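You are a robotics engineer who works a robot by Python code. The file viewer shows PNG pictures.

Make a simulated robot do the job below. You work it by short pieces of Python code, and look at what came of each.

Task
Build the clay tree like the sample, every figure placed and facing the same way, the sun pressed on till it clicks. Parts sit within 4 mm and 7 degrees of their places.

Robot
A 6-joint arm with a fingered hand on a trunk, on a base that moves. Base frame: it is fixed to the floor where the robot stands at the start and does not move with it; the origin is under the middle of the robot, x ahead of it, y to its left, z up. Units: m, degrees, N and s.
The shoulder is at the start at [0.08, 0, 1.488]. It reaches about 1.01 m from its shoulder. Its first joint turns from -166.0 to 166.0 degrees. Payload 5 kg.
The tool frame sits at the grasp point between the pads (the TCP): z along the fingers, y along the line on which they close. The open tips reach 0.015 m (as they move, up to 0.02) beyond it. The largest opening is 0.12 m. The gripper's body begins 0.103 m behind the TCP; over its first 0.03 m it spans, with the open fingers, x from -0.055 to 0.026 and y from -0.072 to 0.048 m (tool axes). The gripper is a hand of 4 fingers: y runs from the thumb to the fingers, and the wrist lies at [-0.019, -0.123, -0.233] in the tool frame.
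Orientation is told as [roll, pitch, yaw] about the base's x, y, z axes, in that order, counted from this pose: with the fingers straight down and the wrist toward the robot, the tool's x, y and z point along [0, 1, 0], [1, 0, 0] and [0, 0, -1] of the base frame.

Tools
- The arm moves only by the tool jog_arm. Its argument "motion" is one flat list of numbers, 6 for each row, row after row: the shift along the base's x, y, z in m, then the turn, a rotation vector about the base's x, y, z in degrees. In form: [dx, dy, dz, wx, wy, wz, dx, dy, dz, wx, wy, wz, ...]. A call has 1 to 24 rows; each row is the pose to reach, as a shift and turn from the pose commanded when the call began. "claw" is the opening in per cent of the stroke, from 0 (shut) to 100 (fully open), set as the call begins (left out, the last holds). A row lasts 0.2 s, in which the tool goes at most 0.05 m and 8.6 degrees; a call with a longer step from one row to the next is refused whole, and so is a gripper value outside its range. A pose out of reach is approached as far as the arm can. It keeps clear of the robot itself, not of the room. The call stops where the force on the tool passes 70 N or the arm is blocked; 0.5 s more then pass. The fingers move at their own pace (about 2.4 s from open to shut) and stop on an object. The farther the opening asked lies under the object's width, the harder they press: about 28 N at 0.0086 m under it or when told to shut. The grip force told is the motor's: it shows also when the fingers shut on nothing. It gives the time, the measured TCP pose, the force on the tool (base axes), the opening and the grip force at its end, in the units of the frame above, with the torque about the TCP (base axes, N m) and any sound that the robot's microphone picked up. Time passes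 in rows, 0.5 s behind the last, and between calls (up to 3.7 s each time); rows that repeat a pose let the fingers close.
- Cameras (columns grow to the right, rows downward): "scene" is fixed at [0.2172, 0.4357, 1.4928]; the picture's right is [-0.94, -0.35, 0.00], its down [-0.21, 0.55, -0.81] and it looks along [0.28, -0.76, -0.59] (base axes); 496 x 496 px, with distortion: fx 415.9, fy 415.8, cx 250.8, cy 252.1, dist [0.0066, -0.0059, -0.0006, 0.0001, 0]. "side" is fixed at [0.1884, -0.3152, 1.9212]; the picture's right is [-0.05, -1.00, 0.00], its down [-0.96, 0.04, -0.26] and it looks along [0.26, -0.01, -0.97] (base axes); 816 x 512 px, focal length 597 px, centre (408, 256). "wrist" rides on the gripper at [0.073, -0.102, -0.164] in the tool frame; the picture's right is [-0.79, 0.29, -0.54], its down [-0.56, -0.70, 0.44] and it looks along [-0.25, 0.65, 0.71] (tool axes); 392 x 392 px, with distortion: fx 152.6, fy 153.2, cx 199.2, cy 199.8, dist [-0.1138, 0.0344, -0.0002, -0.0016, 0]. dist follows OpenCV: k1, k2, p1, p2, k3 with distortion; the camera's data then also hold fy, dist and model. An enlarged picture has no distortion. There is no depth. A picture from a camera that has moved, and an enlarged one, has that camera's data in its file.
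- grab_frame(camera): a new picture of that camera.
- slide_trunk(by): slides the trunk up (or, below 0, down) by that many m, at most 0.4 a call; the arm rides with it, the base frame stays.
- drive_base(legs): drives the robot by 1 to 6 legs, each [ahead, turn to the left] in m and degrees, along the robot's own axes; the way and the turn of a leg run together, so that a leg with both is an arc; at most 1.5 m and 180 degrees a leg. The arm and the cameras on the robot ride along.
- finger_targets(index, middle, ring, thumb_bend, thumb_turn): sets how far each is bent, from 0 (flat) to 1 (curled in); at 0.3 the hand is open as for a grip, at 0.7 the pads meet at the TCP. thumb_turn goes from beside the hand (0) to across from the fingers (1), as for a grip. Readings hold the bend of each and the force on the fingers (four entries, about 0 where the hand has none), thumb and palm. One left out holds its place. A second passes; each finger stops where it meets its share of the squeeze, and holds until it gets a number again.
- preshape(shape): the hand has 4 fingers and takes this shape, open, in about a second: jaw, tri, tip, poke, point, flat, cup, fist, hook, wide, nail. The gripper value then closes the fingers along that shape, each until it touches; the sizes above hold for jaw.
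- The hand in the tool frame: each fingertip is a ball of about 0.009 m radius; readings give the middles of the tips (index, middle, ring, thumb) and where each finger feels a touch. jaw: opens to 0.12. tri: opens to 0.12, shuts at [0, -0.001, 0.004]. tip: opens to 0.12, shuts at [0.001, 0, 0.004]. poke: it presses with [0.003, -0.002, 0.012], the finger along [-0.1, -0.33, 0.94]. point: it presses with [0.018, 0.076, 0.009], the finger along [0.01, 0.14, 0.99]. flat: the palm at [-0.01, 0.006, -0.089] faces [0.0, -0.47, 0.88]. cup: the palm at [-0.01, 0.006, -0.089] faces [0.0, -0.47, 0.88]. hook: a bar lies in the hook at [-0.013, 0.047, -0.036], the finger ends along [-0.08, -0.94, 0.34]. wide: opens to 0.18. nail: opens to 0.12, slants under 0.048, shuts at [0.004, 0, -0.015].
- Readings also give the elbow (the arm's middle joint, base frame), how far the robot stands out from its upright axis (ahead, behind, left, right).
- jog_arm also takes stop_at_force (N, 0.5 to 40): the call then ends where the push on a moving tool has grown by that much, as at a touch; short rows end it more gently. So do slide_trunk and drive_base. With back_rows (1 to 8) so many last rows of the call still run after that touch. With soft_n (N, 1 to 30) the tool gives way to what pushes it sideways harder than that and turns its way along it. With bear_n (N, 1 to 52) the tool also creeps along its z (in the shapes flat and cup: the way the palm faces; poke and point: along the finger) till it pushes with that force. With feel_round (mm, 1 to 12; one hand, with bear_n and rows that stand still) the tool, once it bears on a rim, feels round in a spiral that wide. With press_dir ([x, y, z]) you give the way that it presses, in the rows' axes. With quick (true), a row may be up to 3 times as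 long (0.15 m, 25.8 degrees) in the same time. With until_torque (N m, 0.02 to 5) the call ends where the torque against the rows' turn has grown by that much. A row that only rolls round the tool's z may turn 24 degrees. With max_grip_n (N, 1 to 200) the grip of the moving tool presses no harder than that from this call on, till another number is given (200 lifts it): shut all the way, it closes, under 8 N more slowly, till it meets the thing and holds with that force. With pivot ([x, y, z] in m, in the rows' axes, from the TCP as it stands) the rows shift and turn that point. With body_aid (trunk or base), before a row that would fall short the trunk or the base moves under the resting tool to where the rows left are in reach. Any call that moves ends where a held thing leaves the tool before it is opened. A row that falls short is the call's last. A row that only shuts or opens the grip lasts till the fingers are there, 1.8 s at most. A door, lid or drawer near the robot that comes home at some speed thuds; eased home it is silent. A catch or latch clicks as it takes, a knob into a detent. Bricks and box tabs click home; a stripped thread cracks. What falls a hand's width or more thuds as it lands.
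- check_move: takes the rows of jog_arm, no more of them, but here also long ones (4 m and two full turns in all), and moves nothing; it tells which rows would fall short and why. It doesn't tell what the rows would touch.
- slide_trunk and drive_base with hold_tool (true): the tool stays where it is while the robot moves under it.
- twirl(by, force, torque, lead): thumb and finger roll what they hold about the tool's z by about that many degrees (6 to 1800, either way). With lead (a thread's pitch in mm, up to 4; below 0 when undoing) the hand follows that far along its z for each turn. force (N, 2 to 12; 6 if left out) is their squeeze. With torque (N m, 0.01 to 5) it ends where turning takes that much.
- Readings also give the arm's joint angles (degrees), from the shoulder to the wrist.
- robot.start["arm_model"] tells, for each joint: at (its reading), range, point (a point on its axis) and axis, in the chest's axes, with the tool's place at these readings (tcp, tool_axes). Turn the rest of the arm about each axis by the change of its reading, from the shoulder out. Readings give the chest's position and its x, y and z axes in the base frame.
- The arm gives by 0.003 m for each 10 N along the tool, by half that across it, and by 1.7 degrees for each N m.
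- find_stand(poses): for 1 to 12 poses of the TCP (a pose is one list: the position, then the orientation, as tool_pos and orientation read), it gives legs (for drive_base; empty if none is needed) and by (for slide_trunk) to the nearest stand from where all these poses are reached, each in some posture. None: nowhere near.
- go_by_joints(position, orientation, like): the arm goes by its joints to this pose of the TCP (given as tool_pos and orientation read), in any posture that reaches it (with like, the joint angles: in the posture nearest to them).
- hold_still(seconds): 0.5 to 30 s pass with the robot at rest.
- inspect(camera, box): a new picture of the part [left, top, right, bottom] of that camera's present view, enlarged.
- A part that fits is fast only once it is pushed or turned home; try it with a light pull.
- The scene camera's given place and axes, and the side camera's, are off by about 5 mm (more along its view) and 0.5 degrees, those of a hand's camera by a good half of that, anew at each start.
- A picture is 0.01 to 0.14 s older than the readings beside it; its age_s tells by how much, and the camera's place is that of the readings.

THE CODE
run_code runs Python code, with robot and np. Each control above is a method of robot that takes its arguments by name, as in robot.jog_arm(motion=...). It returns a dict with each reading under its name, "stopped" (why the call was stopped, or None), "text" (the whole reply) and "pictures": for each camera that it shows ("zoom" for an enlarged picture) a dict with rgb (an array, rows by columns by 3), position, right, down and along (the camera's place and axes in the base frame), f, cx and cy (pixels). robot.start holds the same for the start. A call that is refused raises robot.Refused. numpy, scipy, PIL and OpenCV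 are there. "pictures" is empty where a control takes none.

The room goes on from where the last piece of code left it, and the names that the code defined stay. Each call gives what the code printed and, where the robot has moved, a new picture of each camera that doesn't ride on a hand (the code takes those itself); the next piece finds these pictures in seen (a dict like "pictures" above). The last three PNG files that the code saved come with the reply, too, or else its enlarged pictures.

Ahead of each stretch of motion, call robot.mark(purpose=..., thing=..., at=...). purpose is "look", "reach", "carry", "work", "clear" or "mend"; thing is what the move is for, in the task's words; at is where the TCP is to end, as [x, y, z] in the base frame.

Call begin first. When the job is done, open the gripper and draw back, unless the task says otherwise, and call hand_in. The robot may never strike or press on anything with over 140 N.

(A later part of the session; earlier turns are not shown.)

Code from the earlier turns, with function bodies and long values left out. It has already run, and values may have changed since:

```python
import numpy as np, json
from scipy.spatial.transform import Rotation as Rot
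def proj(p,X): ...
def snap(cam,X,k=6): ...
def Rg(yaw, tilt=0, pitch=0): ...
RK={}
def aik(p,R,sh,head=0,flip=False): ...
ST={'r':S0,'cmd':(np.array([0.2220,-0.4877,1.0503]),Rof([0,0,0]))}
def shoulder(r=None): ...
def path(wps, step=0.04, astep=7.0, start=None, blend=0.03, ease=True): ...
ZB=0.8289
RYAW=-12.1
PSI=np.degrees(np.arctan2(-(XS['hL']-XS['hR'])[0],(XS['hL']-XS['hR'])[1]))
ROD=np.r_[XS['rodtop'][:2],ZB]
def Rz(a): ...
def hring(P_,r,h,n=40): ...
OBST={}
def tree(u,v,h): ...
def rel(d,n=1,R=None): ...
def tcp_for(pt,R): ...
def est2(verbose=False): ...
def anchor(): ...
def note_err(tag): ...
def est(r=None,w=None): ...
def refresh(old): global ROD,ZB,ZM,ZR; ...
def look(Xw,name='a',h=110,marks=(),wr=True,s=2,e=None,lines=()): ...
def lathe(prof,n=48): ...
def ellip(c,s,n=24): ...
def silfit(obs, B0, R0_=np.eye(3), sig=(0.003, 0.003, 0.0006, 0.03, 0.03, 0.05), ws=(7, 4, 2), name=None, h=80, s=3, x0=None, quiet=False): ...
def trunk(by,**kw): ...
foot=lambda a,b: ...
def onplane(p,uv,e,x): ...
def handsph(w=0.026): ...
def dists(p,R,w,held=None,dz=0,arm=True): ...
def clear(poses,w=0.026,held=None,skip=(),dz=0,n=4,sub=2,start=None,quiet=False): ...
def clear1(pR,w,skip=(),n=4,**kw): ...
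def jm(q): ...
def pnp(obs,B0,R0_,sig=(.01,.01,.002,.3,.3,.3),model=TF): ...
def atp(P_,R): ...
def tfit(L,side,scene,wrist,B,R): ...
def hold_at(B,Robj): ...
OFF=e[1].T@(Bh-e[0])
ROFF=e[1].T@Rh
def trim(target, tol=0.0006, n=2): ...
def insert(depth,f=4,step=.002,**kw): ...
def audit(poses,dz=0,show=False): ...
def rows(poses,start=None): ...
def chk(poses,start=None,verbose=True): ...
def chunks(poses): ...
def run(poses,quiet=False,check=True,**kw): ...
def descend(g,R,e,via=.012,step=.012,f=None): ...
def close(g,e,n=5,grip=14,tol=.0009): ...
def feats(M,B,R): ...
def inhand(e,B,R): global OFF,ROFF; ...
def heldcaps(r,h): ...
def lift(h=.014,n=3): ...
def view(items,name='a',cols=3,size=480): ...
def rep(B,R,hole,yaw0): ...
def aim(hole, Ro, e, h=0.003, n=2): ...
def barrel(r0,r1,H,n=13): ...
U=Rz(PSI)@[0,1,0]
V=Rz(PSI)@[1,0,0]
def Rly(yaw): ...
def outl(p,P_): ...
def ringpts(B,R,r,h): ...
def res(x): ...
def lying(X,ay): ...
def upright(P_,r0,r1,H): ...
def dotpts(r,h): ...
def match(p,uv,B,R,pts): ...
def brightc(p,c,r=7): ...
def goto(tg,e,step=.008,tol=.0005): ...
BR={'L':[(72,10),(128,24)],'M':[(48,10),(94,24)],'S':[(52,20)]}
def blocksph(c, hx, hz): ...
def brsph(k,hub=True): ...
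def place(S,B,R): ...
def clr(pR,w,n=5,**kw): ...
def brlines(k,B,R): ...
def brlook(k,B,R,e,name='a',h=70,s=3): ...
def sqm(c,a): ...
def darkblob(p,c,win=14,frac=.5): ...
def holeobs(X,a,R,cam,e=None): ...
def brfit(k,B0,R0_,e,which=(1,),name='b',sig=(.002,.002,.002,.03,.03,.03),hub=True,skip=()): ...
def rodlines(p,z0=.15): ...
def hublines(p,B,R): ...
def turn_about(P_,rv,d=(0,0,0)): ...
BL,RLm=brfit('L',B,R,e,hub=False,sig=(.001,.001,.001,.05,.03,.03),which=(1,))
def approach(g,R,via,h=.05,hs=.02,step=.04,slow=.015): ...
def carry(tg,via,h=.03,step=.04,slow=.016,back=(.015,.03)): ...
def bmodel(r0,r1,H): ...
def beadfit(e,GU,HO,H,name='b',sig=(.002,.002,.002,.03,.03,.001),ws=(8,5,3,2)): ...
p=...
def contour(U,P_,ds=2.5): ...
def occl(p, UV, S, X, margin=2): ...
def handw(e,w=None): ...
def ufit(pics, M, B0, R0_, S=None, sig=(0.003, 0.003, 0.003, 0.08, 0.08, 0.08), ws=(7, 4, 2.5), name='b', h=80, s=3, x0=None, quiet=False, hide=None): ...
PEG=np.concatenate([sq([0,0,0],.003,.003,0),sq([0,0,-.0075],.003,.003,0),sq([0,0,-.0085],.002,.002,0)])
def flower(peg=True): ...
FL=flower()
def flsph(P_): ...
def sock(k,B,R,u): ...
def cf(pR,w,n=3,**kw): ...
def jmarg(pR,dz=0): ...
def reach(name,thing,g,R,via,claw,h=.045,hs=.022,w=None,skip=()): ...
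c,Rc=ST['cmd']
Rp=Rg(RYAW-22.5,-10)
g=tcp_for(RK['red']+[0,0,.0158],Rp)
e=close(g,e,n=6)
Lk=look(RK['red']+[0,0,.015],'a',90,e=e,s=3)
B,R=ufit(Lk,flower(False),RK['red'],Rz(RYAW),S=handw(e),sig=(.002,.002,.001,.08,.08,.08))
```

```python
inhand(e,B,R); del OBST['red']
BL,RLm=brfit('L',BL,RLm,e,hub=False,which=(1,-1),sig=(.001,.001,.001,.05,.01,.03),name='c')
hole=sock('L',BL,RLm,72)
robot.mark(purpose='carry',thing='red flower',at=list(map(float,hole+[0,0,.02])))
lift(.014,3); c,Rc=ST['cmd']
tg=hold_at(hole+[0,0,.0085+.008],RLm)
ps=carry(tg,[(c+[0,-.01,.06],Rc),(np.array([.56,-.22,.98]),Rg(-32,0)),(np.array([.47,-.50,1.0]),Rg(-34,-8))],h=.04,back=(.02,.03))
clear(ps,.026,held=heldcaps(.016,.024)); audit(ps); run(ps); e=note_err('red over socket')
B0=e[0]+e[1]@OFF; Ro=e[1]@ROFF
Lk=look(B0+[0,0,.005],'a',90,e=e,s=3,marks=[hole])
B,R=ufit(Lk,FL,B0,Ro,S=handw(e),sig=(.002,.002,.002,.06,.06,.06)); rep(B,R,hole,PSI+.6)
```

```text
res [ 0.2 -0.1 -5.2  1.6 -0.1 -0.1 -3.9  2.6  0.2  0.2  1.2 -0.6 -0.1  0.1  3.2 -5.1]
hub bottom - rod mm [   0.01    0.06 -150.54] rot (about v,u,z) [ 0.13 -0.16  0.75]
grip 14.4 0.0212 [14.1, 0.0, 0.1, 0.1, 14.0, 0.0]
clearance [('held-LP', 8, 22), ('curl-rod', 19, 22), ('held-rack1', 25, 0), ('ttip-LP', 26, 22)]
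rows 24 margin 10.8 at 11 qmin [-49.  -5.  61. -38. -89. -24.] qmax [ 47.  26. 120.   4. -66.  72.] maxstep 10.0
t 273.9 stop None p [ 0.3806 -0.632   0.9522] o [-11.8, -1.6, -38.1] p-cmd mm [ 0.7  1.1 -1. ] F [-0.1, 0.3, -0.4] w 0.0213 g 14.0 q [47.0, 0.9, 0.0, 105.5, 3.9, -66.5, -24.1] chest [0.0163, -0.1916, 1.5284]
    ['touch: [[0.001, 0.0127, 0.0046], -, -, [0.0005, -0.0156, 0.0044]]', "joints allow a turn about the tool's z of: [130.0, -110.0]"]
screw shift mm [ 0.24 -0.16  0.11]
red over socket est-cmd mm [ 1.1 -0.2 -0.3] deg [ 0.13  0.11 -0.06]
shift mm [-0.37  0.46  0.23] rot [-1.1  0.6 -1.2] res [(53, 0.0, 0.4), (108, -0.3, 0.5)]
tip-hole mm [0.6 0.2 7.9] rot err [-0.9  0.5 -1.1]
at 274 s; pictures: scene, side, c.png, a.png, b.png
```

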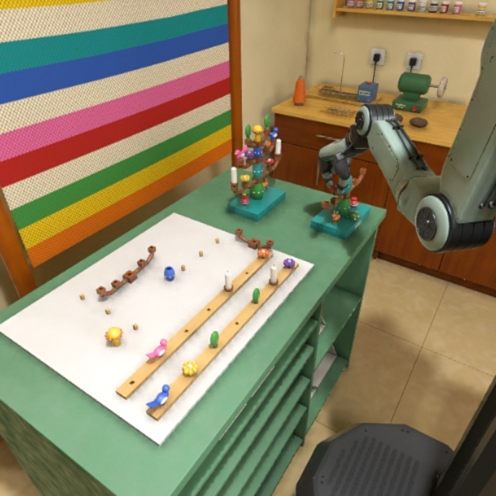

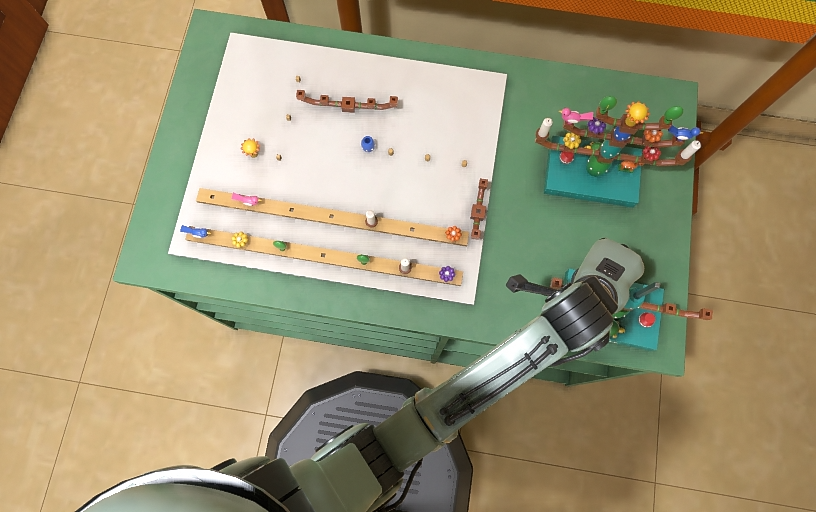

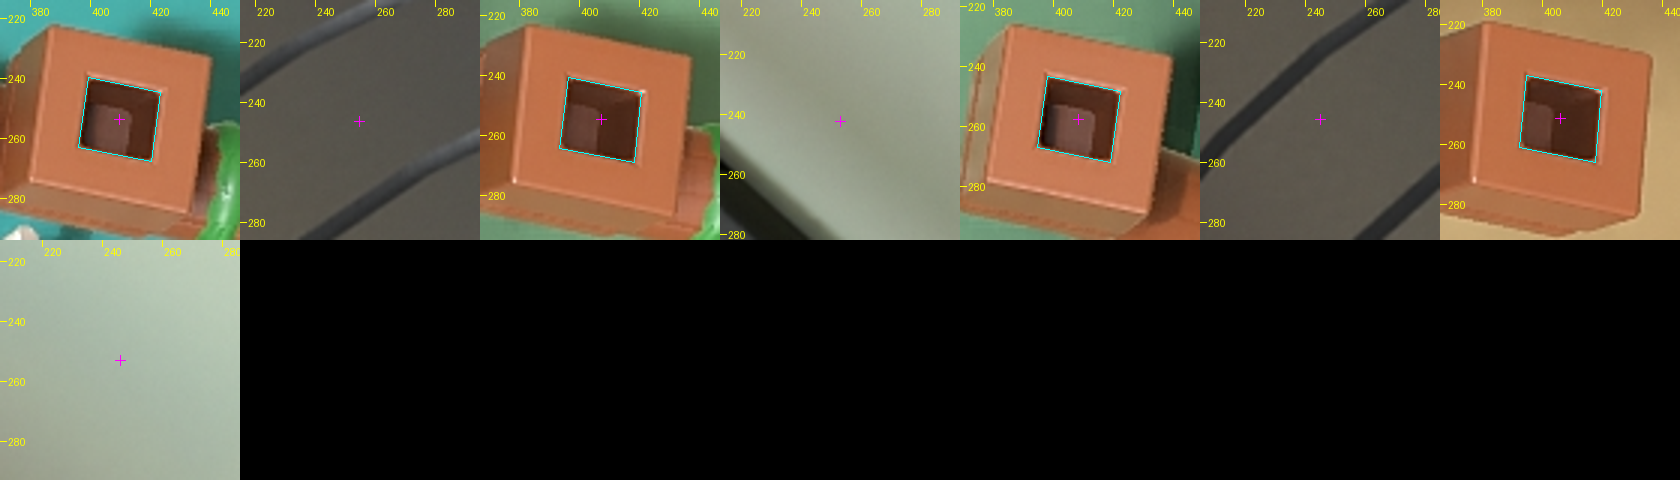

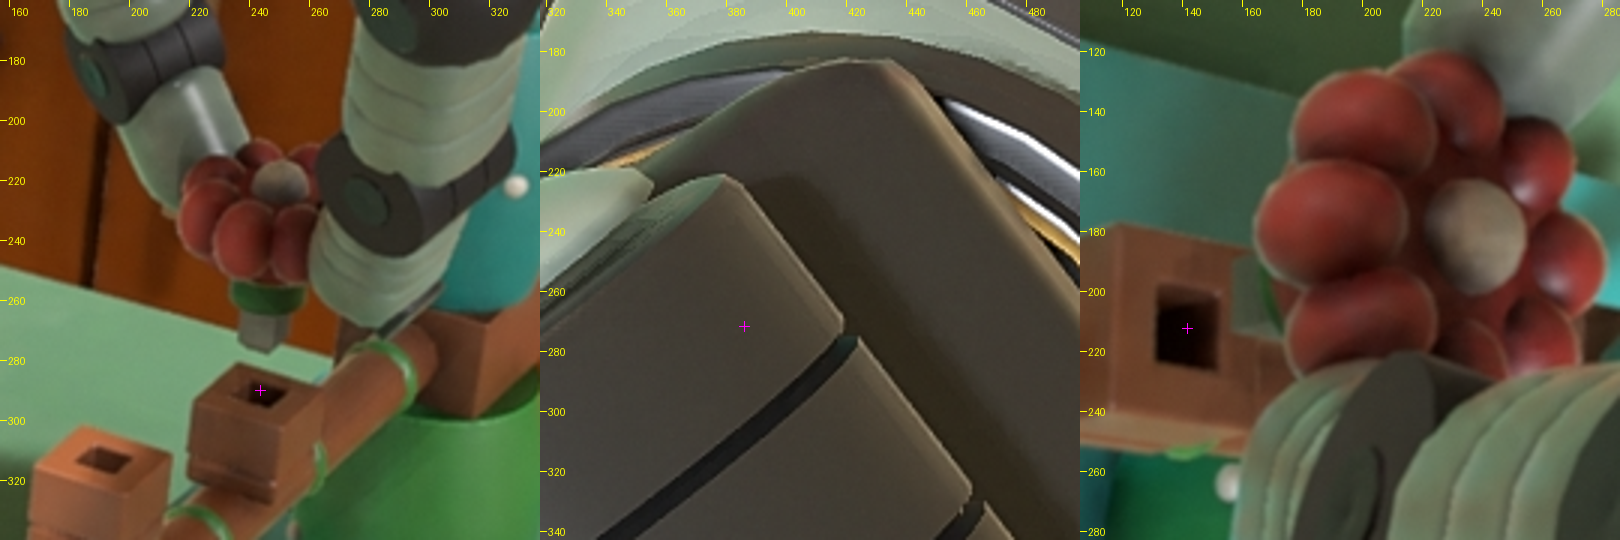

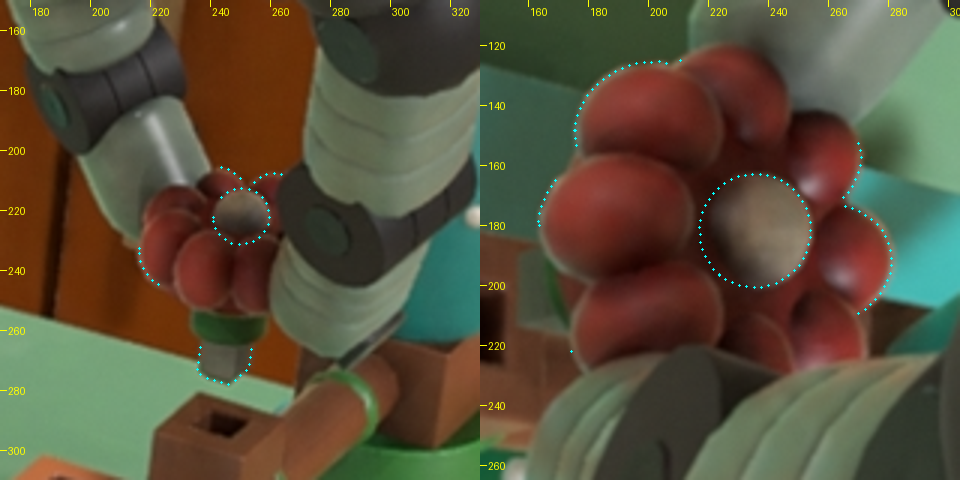

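```python
def brside(k,B0,R0_,us,z=None,sig=(.0007,.0007,.0002,.05,.003,.03)):
    obs=[]
    for u,cams in us:
        q=(0,u,dict(BR[k])[abs(u)]); X=B0+R0_@np.array(q)*1e-3
        for cam in cams: p,m,C=holeobs(X,.0035,R0_,cam); obs.append((p,q,m))
    B,R=pnp(obs,B0,R0_,sig); print(k,'hub top',((B-ROD)*1e3).round(1),'rot (about v,u,z)',Rot.from_matrix(Rz(-PSI)@R).as_euler('xyz',degrees=True).round(2)); return B,R
BL[2]=ZB+.0758; BL,RLm=brside('L',BL,RLm,[(-72,['side']),(-128,['side']),(128,['scene'])])
hole=sock('L',BL,RLm,72); inhand(e,B,R); rep(B,R,hole,PSI+.7)
dz=B[2]-hole[2]; r=trunk(-dz,stop_at_force=2); e=est2()
B0=e[0]+e[1]@OFF; Ro=e[1]@ROFF; print('base-hole',((B0-hole)*1e3).round(1))
Lk=look(B0+[0,0,.005],'a',90,e=e,s=3,marks=[hole])
brside('L',BL,RLm,[(-72,['side']),(-128,['side']),(128,['scene'])]);
```

```text
res [-0.   0.2 -0.1 -0.2 -0.1 -0. ]
L hub top [-0.2 -0.2 75.8] rot (about v,u,z) [-0.02 -0.21  0.89]
tip-hole mm [1.  0.4 8.8] rot err [-0.9  0.5 -1.2]
t 275.4 stop None p [ 0.3824 -0.6331  0.9378] o [-11.8, -1.6, -38.1] p-cmd mm [2.5 0.  2. ] F [0.6, 1.0, -0.3] w 0.0213 g 14.0 q [46.9, 0.9, 0.0, 105.2, 3.8, -66.2, -24.0] chest [0.017, -0.1912, 1.5149]
    ['touch: [[0.0014, 0.0132, 0.005], -, -, [0.0008, -0.0158, 0.0042]]']
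base-hole [1.4 0.6 1.4]
res [-0.   0.  -0.   0.   0.1  0. ]
L hub top [-0.  -0.2 75.8] rot (about v,u,z) [-0.06 -0.22 -0.21]
at 275 s; pictures: scene, side, a.png
```

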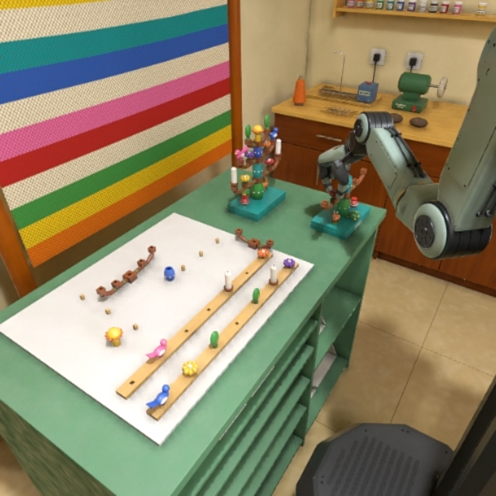

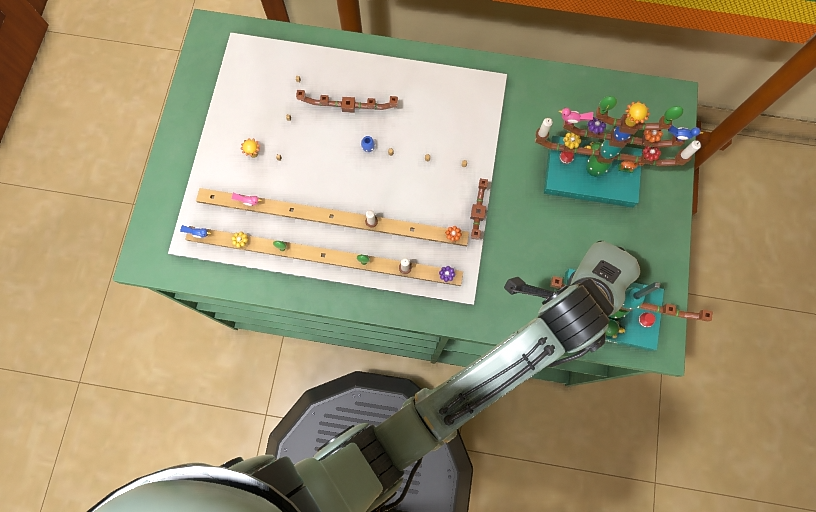

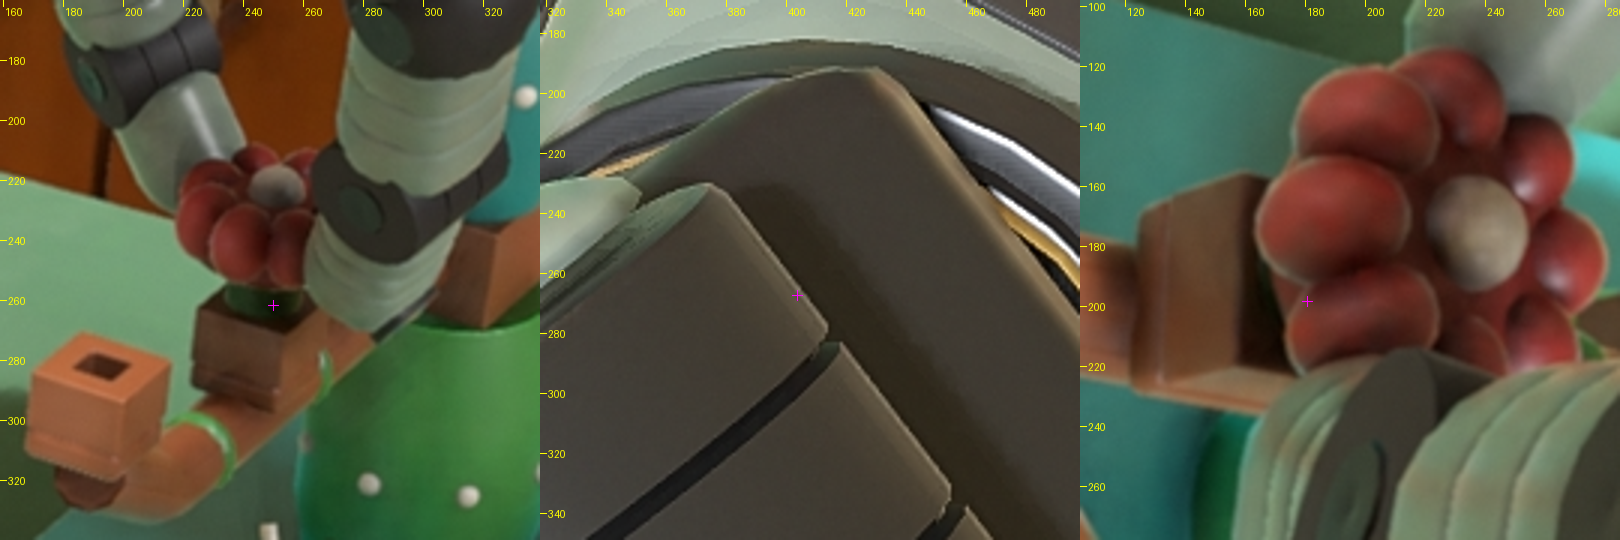

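```python
def release(thing,claw,up=.04,d=(0,0,0),down=0,w=None,skip=()):
    anchor(); c,Rc=ST['cmd']; robot.mark(purpose='clear',thing=thing,at=list(map(float,c+[0,0,up])))
    if down: run(rel([0,0,-down]),quiet=True,check=False); c,Rc=ST['cmd']
    ps=[(c,Rc)]+path([(c+[0,0,up]+np.array(d),Rc)],step=.02,ease=True); clear(ps,w or claw*.00118,skip=skip); run(ps,claw=claw,quiet=True)
release('red flower',38,up=.04,d=U*.004)
OBST['redP']=flsph(sock('L',BL,RLm,72)); c,Rc=ST['cmd']
Rp=Rg(RYAW-22.5,0); g=tcp_for(RK['yellow']+[0,0,.0158],Rp)
e=reach('yellow','yellow flower',g,Rp,[(c+[.03,.06,.02],Rc),(np.array([.53,-.35,.97]),Rg(-35,-5)),(np.array([.54,-.12,.94]),Rg(-35,0))],39)
Lk=look(RK['yellow']+[0,0,.015],'a',110,e=e,lines=[hring(RK['yellow'],15.5,15.5)])
X=sock('L',BL,RLm,72)+[0,0,.01]; view([(p:=snap(cam,X),proj(p,X),90) for cam in('side','scene')],'b',2,540)
```

```text
clearance [('ttip-LP', 17, 0), ('curl-rod', 20, 0), ('itip-LP', 20, 0), ('palm-rod', 24, 0)]
clearance [('itip-yellow', 15, 20), ('ttip-yellow', 15, 20), ('itip-pink', 29, 20), ('index-pink', 29, 20)]
rows 22 margin 11.0 at 10 qmin [-50.  -5.  86. -36. -90. -21.] qmax [ 44.   4. 120.   2. -74.  77.] maxstep 6.0
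t 282.6 stop None p [ 0.5209 -0.0065  0.8605] o [0.1, 0.0, -34.8] p-cmd mm [-1.9  1.4 -0.9] F [0.1, 0.6, -0.2] w 0.048 g 0.1 q [-50.0, 3.4, 0.0, 90.3, -35.5, -83.1, 74.6] chest [0.0171, -0.191, 1.515]
    ["joints allow a turn about the tool's z of: [110.0, -230.0]"]
screw shift mm [-0.28  0.76  0.15]
above yellow est-cmd mm [-0.4  1.8 -0.5] deg [ 0.09 -0.05 -0.18]
tile 0 x0,y0 318 165 scale 3
tile 1 x0,y0 156 159 scale 3
at 283 s; pictures: scene, side, a.png, b.png
```

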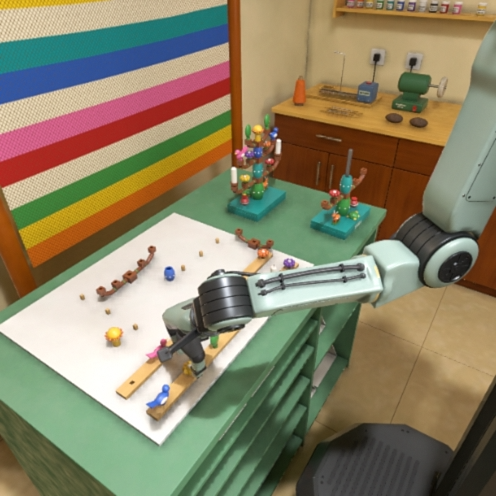

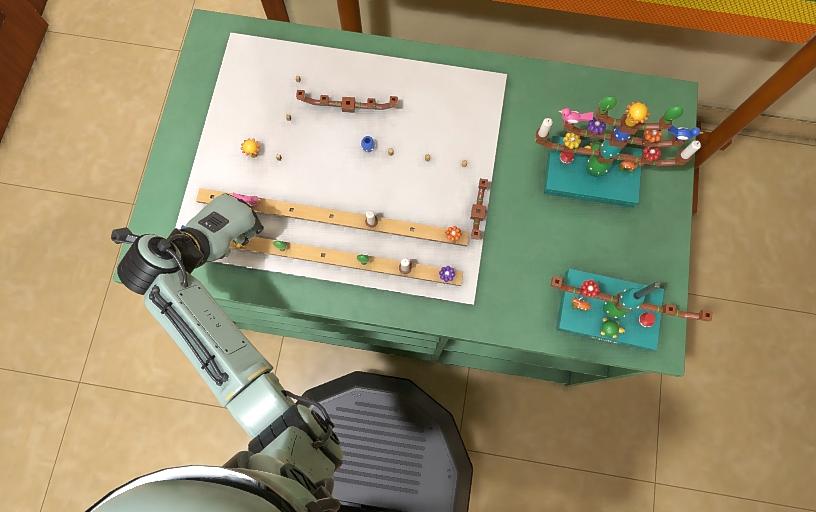

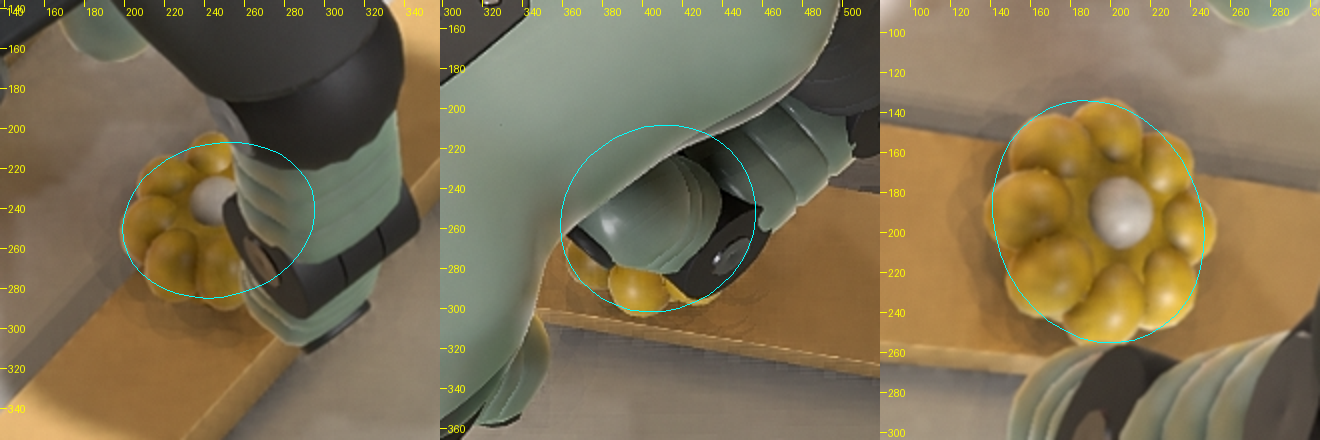

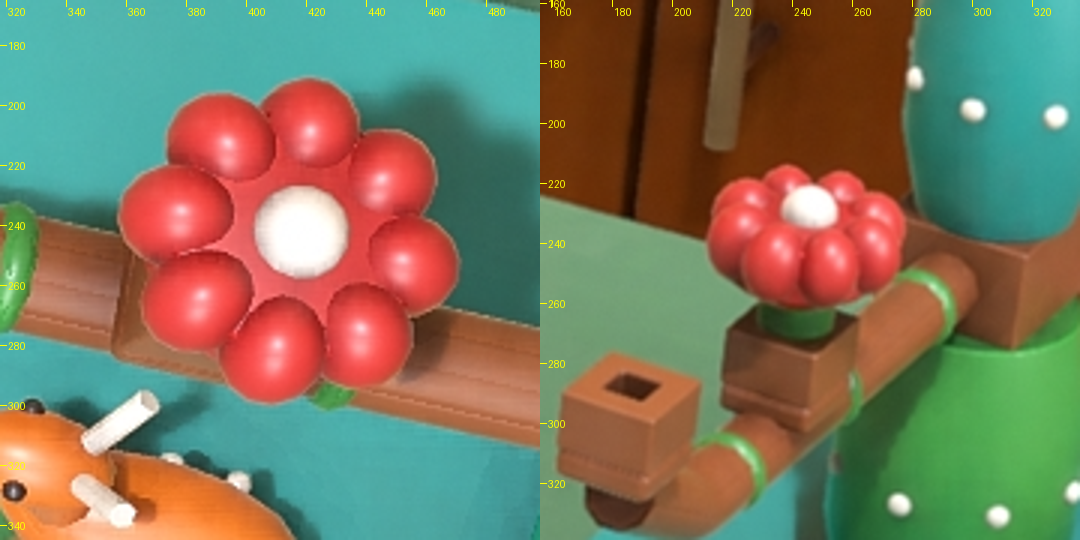

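```python
BL,RLm=brside('L',BL,RLm,[(u,['side','scene']) for u in(-72,-128,128)],sig=(.0007,.0007,.0005,.05,.003,.03))
def placed(M,hole,R,name='c',h=80,s=3,cams=('side','scene'),hc=.012,**kw):
    pics={c:snap(c,hole+[0,0,hc]) for c in cams}; B,R2=ufit(pics,M,hole,R,name=name,h=h,s=s,quiet=True,sig=(.001,.001,.002,.05,.05,.08),**kw)
    print('  placed: vs socket mm',(Rz(-PSI)@(B-hole)*1e3).round(1),'rot vs tree',Rot.from_matrix(Rz(-PSI)@R2).as_euler('xyz',degrees=True).round(1)); return B,R2
placed(flower(False),sock('L',BL,RLm,72),RLm)
e=descend(g,Rp,e); e=close(g,e,n=6)
Lk=look(RK['yellow']+[0,0,.015],'a',90,e=e,s=3)
B,R=ufit({k:Lk[k] for k in('scene','wrist')},flower(False),RK['yellow'],Rz(RYAW),S=handw(e),sig=(.002,.002,.001,.08,.08,.08))
```

```text
res [ 0.   0.2 -0.7 -0.4 -0.   0.4 -0.4  0.1  0.1  0.3 -0.3 -0. ]
L hub top [ 0.  -0.2 75.9] rot (about v,u,z) [-0.06 -0.21 -0.31]
  placed: vs socket mm [-0.1 -0.2  0. ] rot vs tree [-0.6 -0.1 -0.1]
screw shift mm [-0.93  0.16 -0.26]
at grasp est-cmd mm [-0.6 -1.  -0.4] deg [ 0.07 -0.06 -0.12]
t 285.2 stop None p [ 0.5223 -0.0077  0.839 ] o [0.1, 0.0, -34.7] p-cmd mm [-1.1 -0.6 -0.8] F [0.1, -1.2, 0.0] w 0.0242 g 14.3 q [-49.8, 3.6, 0.0, 86.4, -35.8, -79.9, 76.6] chest [0.017, -0.1909, 1.515]
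    ['mean force: [0.0, 0.11, 0.0]', 'touch: [[0.0012, 0.0138, 0.0051], -, -, [-0.0003, -0.0148, 0.0033]]', "joints allow a turn about the tool's z of: [100.0, -230.0]"]
[0.0005, 0.0194, 0.0052] [-0.0004, -0.022, 0.0031] [12.6, 0.1, 0.1, 0.0, 12.6, 0.1]
shift mm [-0.27  1.58  1.72] rot [1.2 0.8 0.2] res [(39, -0.6, 0.8), (122, -0.1, 0.4)]
at 285 s; pictures: scene, side, c.png, a.png, b.png
```

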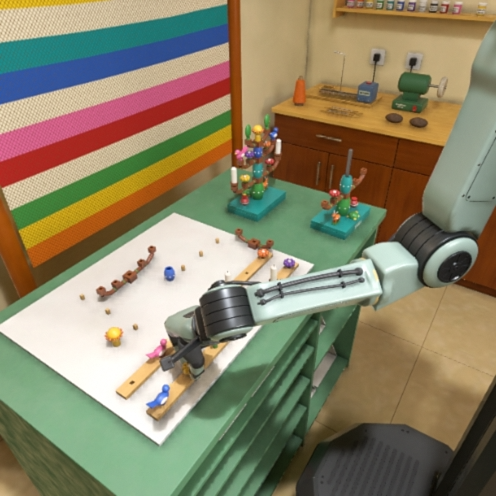

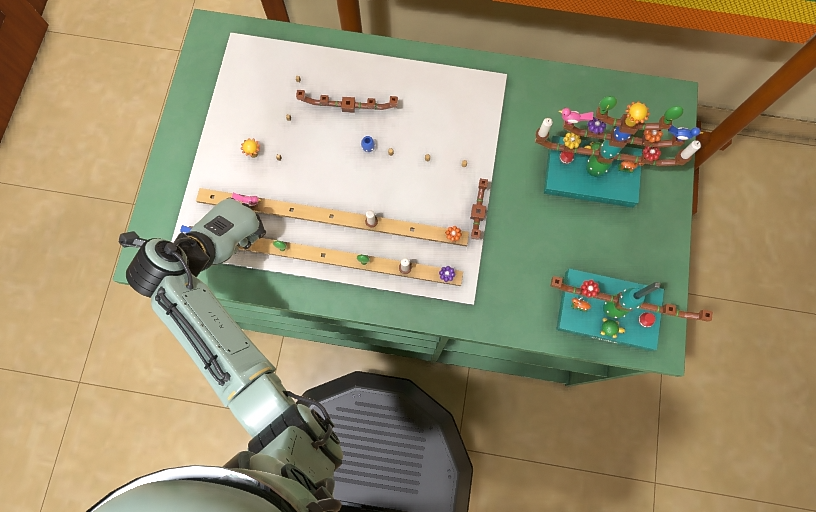

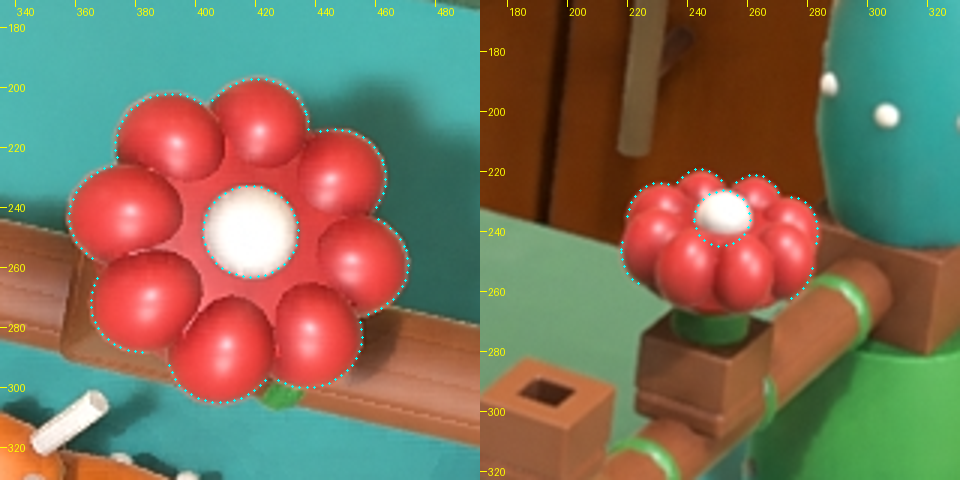

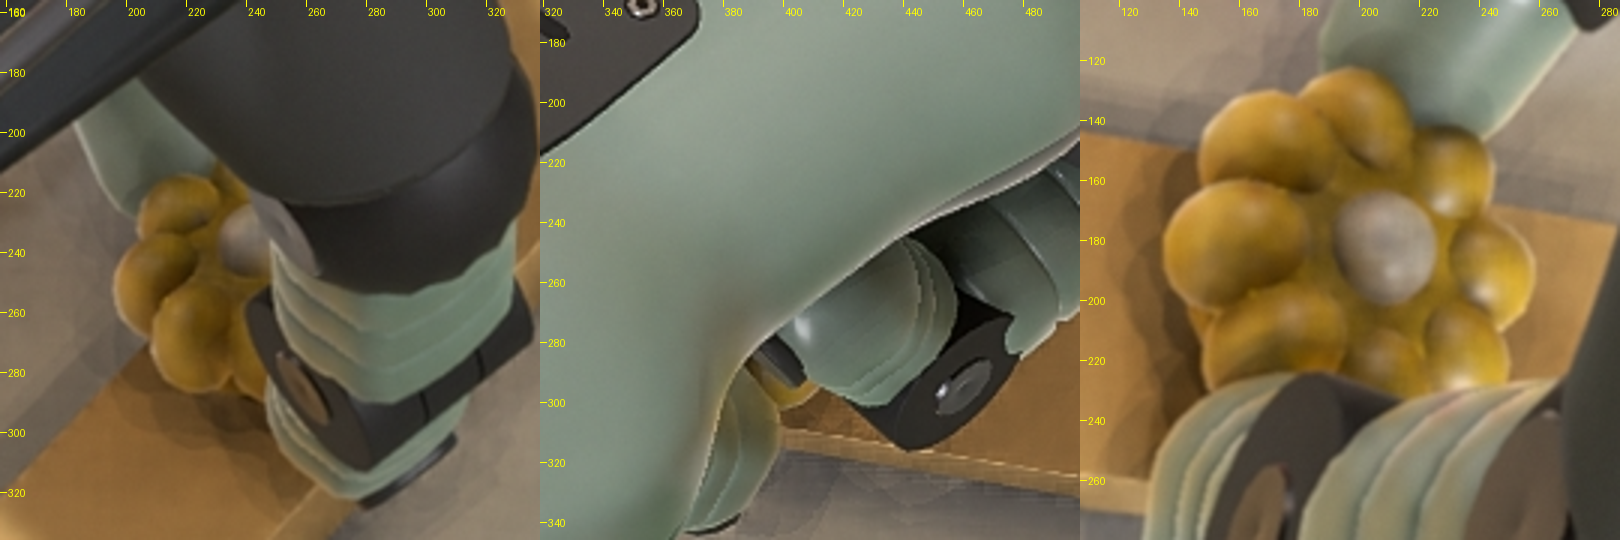

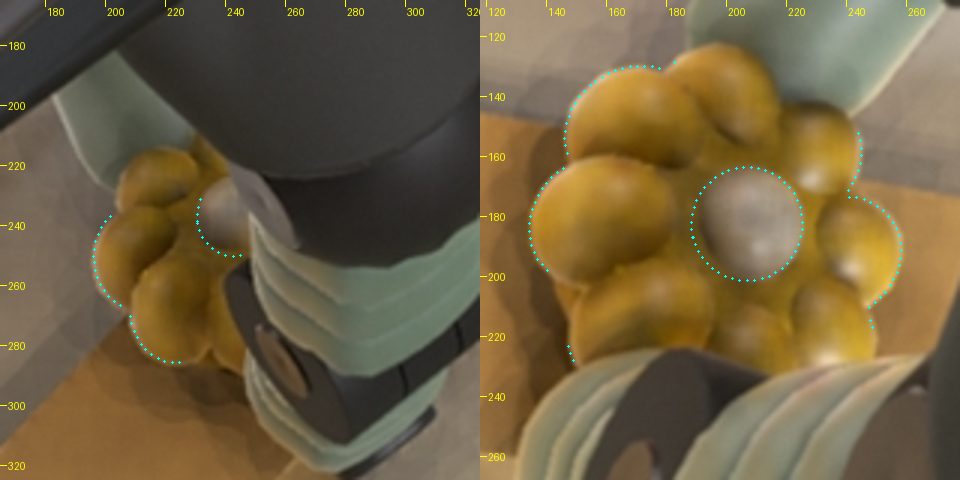

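```python
B,R=ufit({k:Lk[k] for k in('wrist',)},flower(False),RK['yellow'],Rz(RYAW),S=handw(e),sig=(.002,.002,.00005,.04,.04,.08),name=None)
inhand(e,B,R); del OBST['yellow']; OBST['LP']=place(brsph('L'),BL,RLm); hole=sock('L',BL,RLm,-72)
robot.mark(purpose='carry',thing='yellow flower',at=list(map(float,hole+[0,0,.02])))
lift(.014,3); c,Rc=ST['cmd']
tg=hold_at(hole+[0,0,.0085+.007],Rz(PSI))
ps=carry(tg,[(c+[0,-.01,.06],Rc),(np.array([.54,-.35,.98]),tg[1]),(tree(.03,.11,.17),tg[1]),(tree(-.075,.085,.165),tg[1])],h=.035,back=V[:2]*.025-U[:2]*.004)
m=clear(ps,.026,held=heldcaps(.016,.024),n=6); assert audit(ps) and m>.005
run(ps); e=note_err('yellow over socket')
B0=e[0]+e[1]@OFF; Ro=e[1]@ROFF
Lk=look(B0+[0,0,.005],'a',90,e=e,s=3,marks=[hole])
TS=np.r_[OBST['tealP'],OBST['rod']]
B,R=ufit(Lk,FL,B0,Ro,S=np.r_[handw(e),TS],sig=(.002,.002,.002,.06,.06,.06)); rep(B,R,hole,PSI)
```

```text
shift mm [0.22 0.1  0.  ] rot [0.6 0.7 0.5] res [(121, -0.5, 0.8)]
grip 14.2 0.023 [12.8, 0.1, 0.0, 0.0, 12.8, 0.1]
clearance [('held-LP', 6, 26), ('held-rack2', 24, 0), ('itip-LP', 24, 26), ('ttip-LP', 25, 26), ('held-mat', 34, 0), ('held-leafB', 36, 2)]
rows 28 margin 10.0 at 6 qmin [-49.  -6.  79. -35. -89. -38.] qmax [ 64.  27. 118.  23. -72.  71.] maxstep 6.0
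t 292.9 stop None p [ 0.3412 -0.773   0.9528] o [0.3, -0.6, -38.4] p-cmd mm [-0.6 -1.4  0.9] F [-0.4, -0.9, 0.4] w 0.0231 g 13.4 q [63.7, 21.0, 0.0, 81.3, 22.7, -72.0, -37.8] chest [0.0175, -0.1913, 1.514]
    ['touch: [[0.0014, 0.0146, 0.0052], -, -, [0.0007, -0.0137, 0.004]]', "joints allow a turn about the tool's z of: [150.0, -70.0]"]
screw shift mm [-0.02 -0.02  0.01]
yellow over socket est-cmd mm [ 0.6 -1.6 -0.2] deg [ 0.3   0.14 -0.15]
shift mm [0.94 0.65 0.32] rot [ 0.7  0.1 -1. ] res [(48, 0.2, 0.4), (74, -0.0, 0.4), (117, 0.7, 0.7)]
tip-hole mm [ 1.5 -0.7  7.1] rot err [ 1.   0.2 -1.1]
at 293 s; pictures: scene, side, a.png, b.png
```

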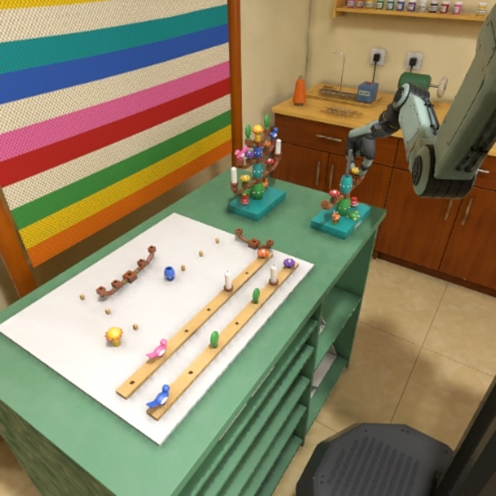

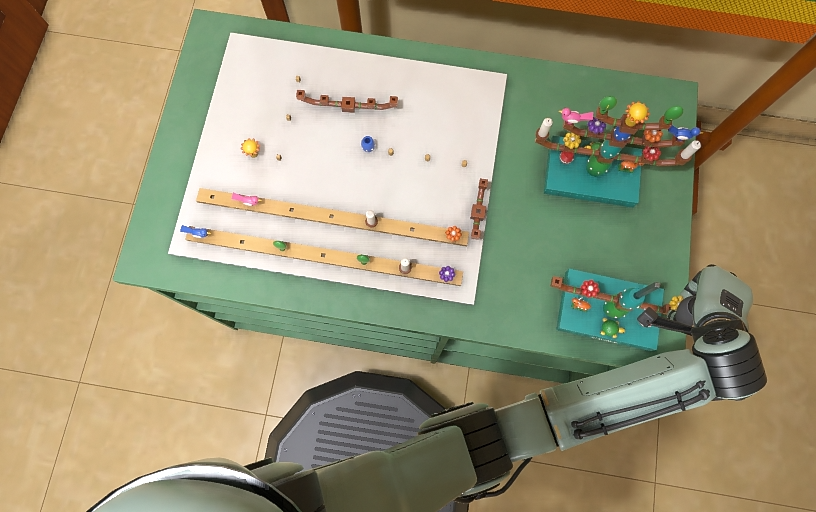

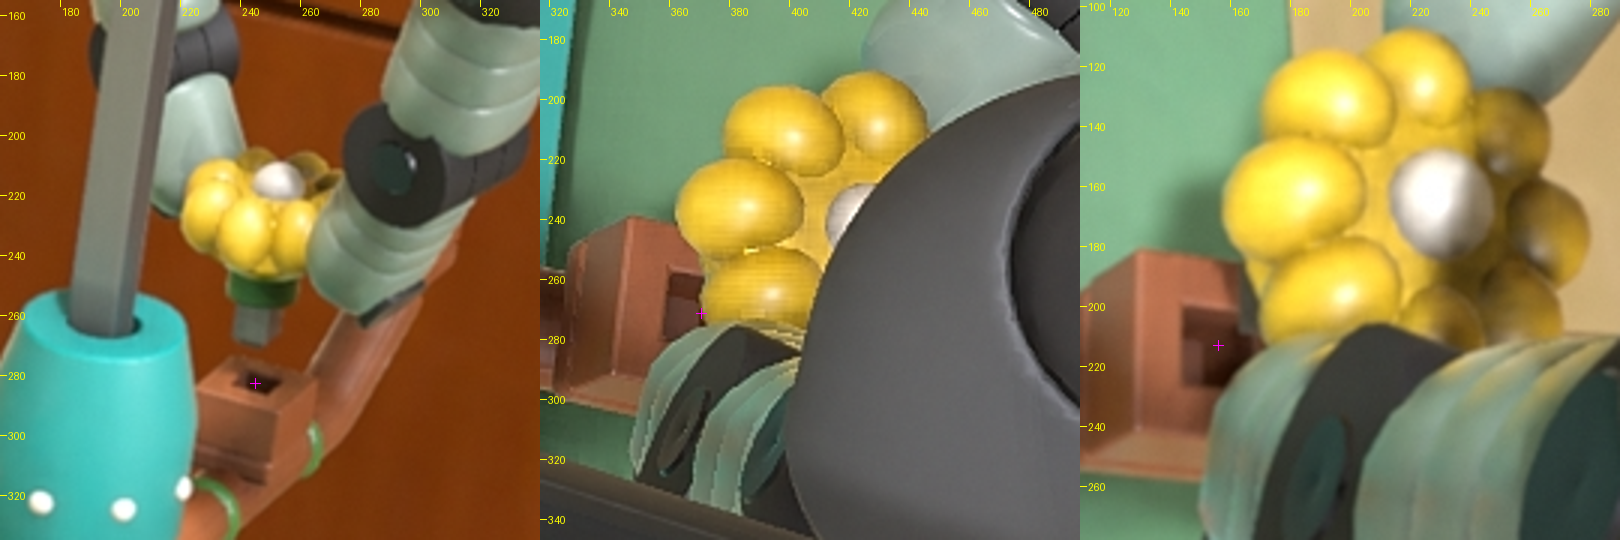

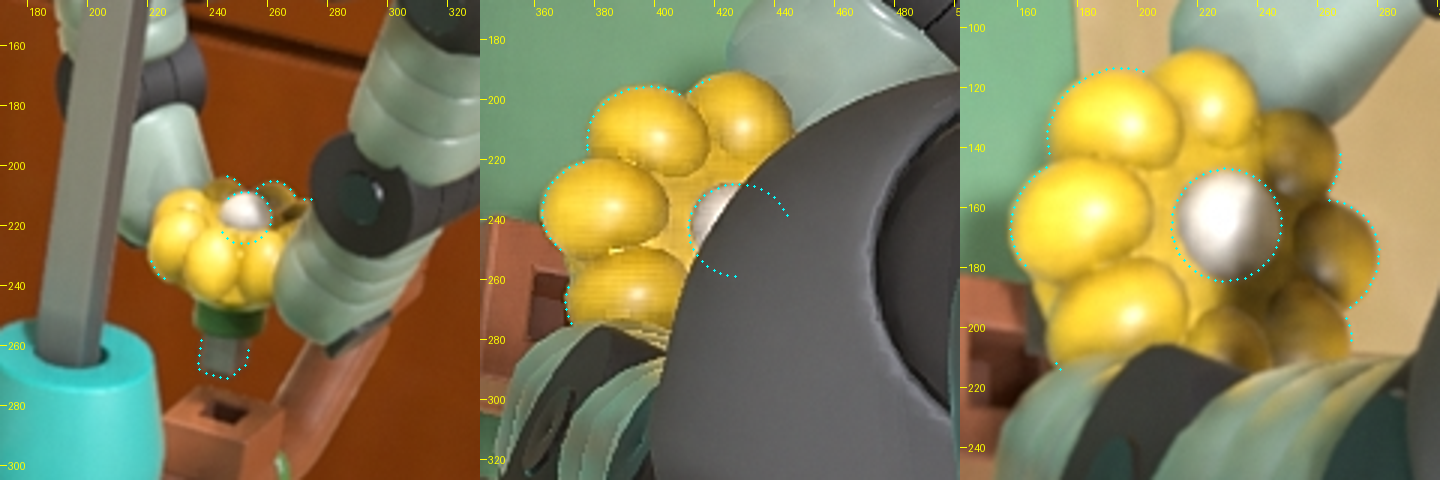

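```python
def tipnow(e): return e[0]+e[1]@(OFF+ROFF@[0,0,-.0085])
def seat(B,R,hole,e,Rt=None,tol=.0008,extra=.0005,f=2,lower=.003):
    inhand(e,B,R)
    for i in range(3):
        d=hole-tipnow(e); rot=0 if Rt is None else np.degrees(Rot.from_matrix(Rt@(e[1]@ROFF).T).magnitude())
        if np.hypot(*d[:2])<(tol if i==0 else .001) and rot<2.5: break
        ST['cmd']=e; h=max(-d[2]-(lower if i==0 else 0),.0035)
        tg=hold_at(hole+[0,0,.0085+h],Rt) if rot>=2.5 else (e[0]+[d[0],d[1],d[2]+h],e[1])
        run(path([tg],step=.01,astep=5,ease=False)+[tg],quiet=True,check=False); e=est2(); print('  after trim tip-hole',((tipnow(e)-hole)*1e3).round(1))
    dz=(e[0]+e[1]@OFF)[2]-hole[2]; r=trunk(-(dz+extra),stop_at_force=f); e=est2(); print('base-hole',((e[0]+e[1]@OFF-hole)*1e3).round(1)); return e
e=seat(B,R,hole,e)
Lk=look(hole+[0,0,.005],'a',90,e=e,s=3,marks=[hole])
brside('L',BL,RLm,[(128,['side','scene'])],sig=(.0003,.0003,.0002,.05,.003,.03));
```

```text
after trim tip-hole [0.8 0.9 4.1]
  after trim tip-hole [-0.5 -0.8  4.8]
t 295.1 stop the force on the tool changed by as much as was asked; the commanded pose is now the measured one p [ 0.3389 -0.7731  0.9398] o [0.3, -0.6, -38.4] p-cmd mm [-2.  -0.7  4.9] F [0.0, 0.6, -0.5] w 0.0231 g 14.0 q [63.9, 20.9, 0.0, 81.0, 22.9, -71.7, -38.1] chest [0.017, -0.1916, 1.5049]
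    ['touch: [[0.0006, 0.0151, 0.0052], -, -, [0.0011, -0.0133, 0.0039]]']
base-hole [-0.4 -1.3  4.2]
res [-0.   0.1 -0.2 -0.1]
L hub top [ 0.  -0.2 75.9] rot (about v,u,z) [-0.01 -0.2  -0.5 ]
at 295 s; pictures: scene, side, a.png
```

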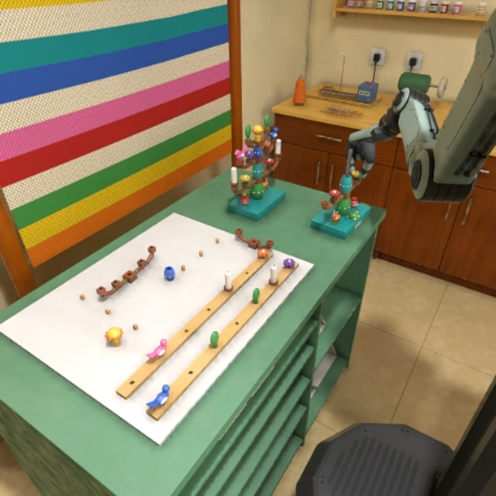

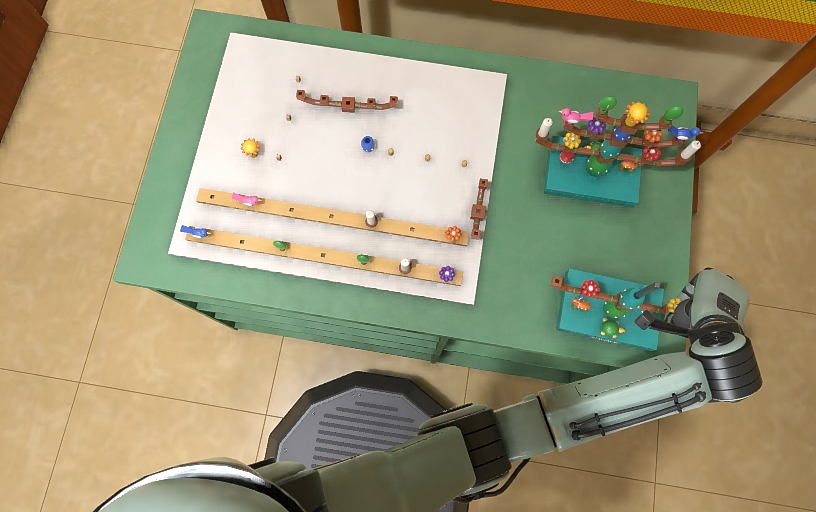

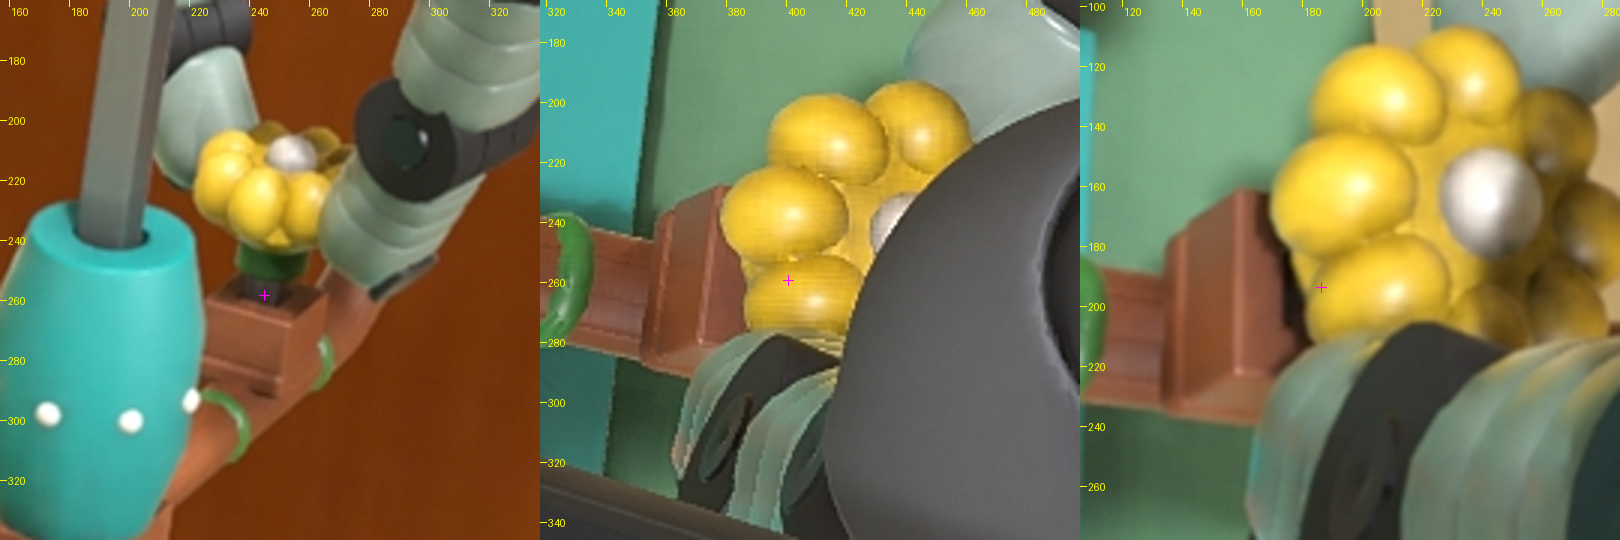

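```python
ST['cmd']=(e[0],ST['cmd'][1]); r=trunk(-.0042,stop_at_force=3.5); e=est2(); print('base-hole',((e[0]+e[1]@OFF-hole)*1e3).round(1))
Lk=look(hole+[0,0,.005],'a',90,e=e,s=3,marks=[hole])
brside('L',BL,RLm,[(128,['side','scene'])],sig=(.0003,.0003,.0002,.05,.003,.03))
it=[]
for k in('candleA','candleB'):
    X=RK[k]+[0,0,.03]
    for cam in('side','scene'): p=snap(cam,X); it.append((p,proj(p,X),100,dict(marks=[proj(p,RK[k]+[0,0,.052]),proj(p,RK[k])])))
view(it,'b',4,400)
```

```text
t 295.9 stop None p [ 0.34   -0.7741  0.9381] o [0.3, -0.6, -38.4] p-cmd mm [-0.4 -0.4  2. ] F [0.6, -0.1, -1.0] w 0.023 g 13.4 q [63.9, 20.9, 0.0, 81.1, 22.9, -71.8, -38.1] chest [0.0159, -0.1912, 1.5029]
    ['touch: [[0.0007, 0.0147, 0.0047], -, -, [0.0014, -0.0141, 0.0051]]']
base-hole [-0.6 -0.5  2.3]
res [ 0.   0.1 -0.2 -0. ]
L hub top [ 0.  -0.2 75.9] rot (about v,u,z) [-0.02 -0.2  -0.48]
tile 0 x0,y0 307 158 scale 2
tile 1 x0,y0 149 148 scale 2
tile 2 x0,y0 309 159 scale 2
tile 3 x0,y0 146 146 scale 2
at 296 s; pictures: scene, side, a.png, b.png
```

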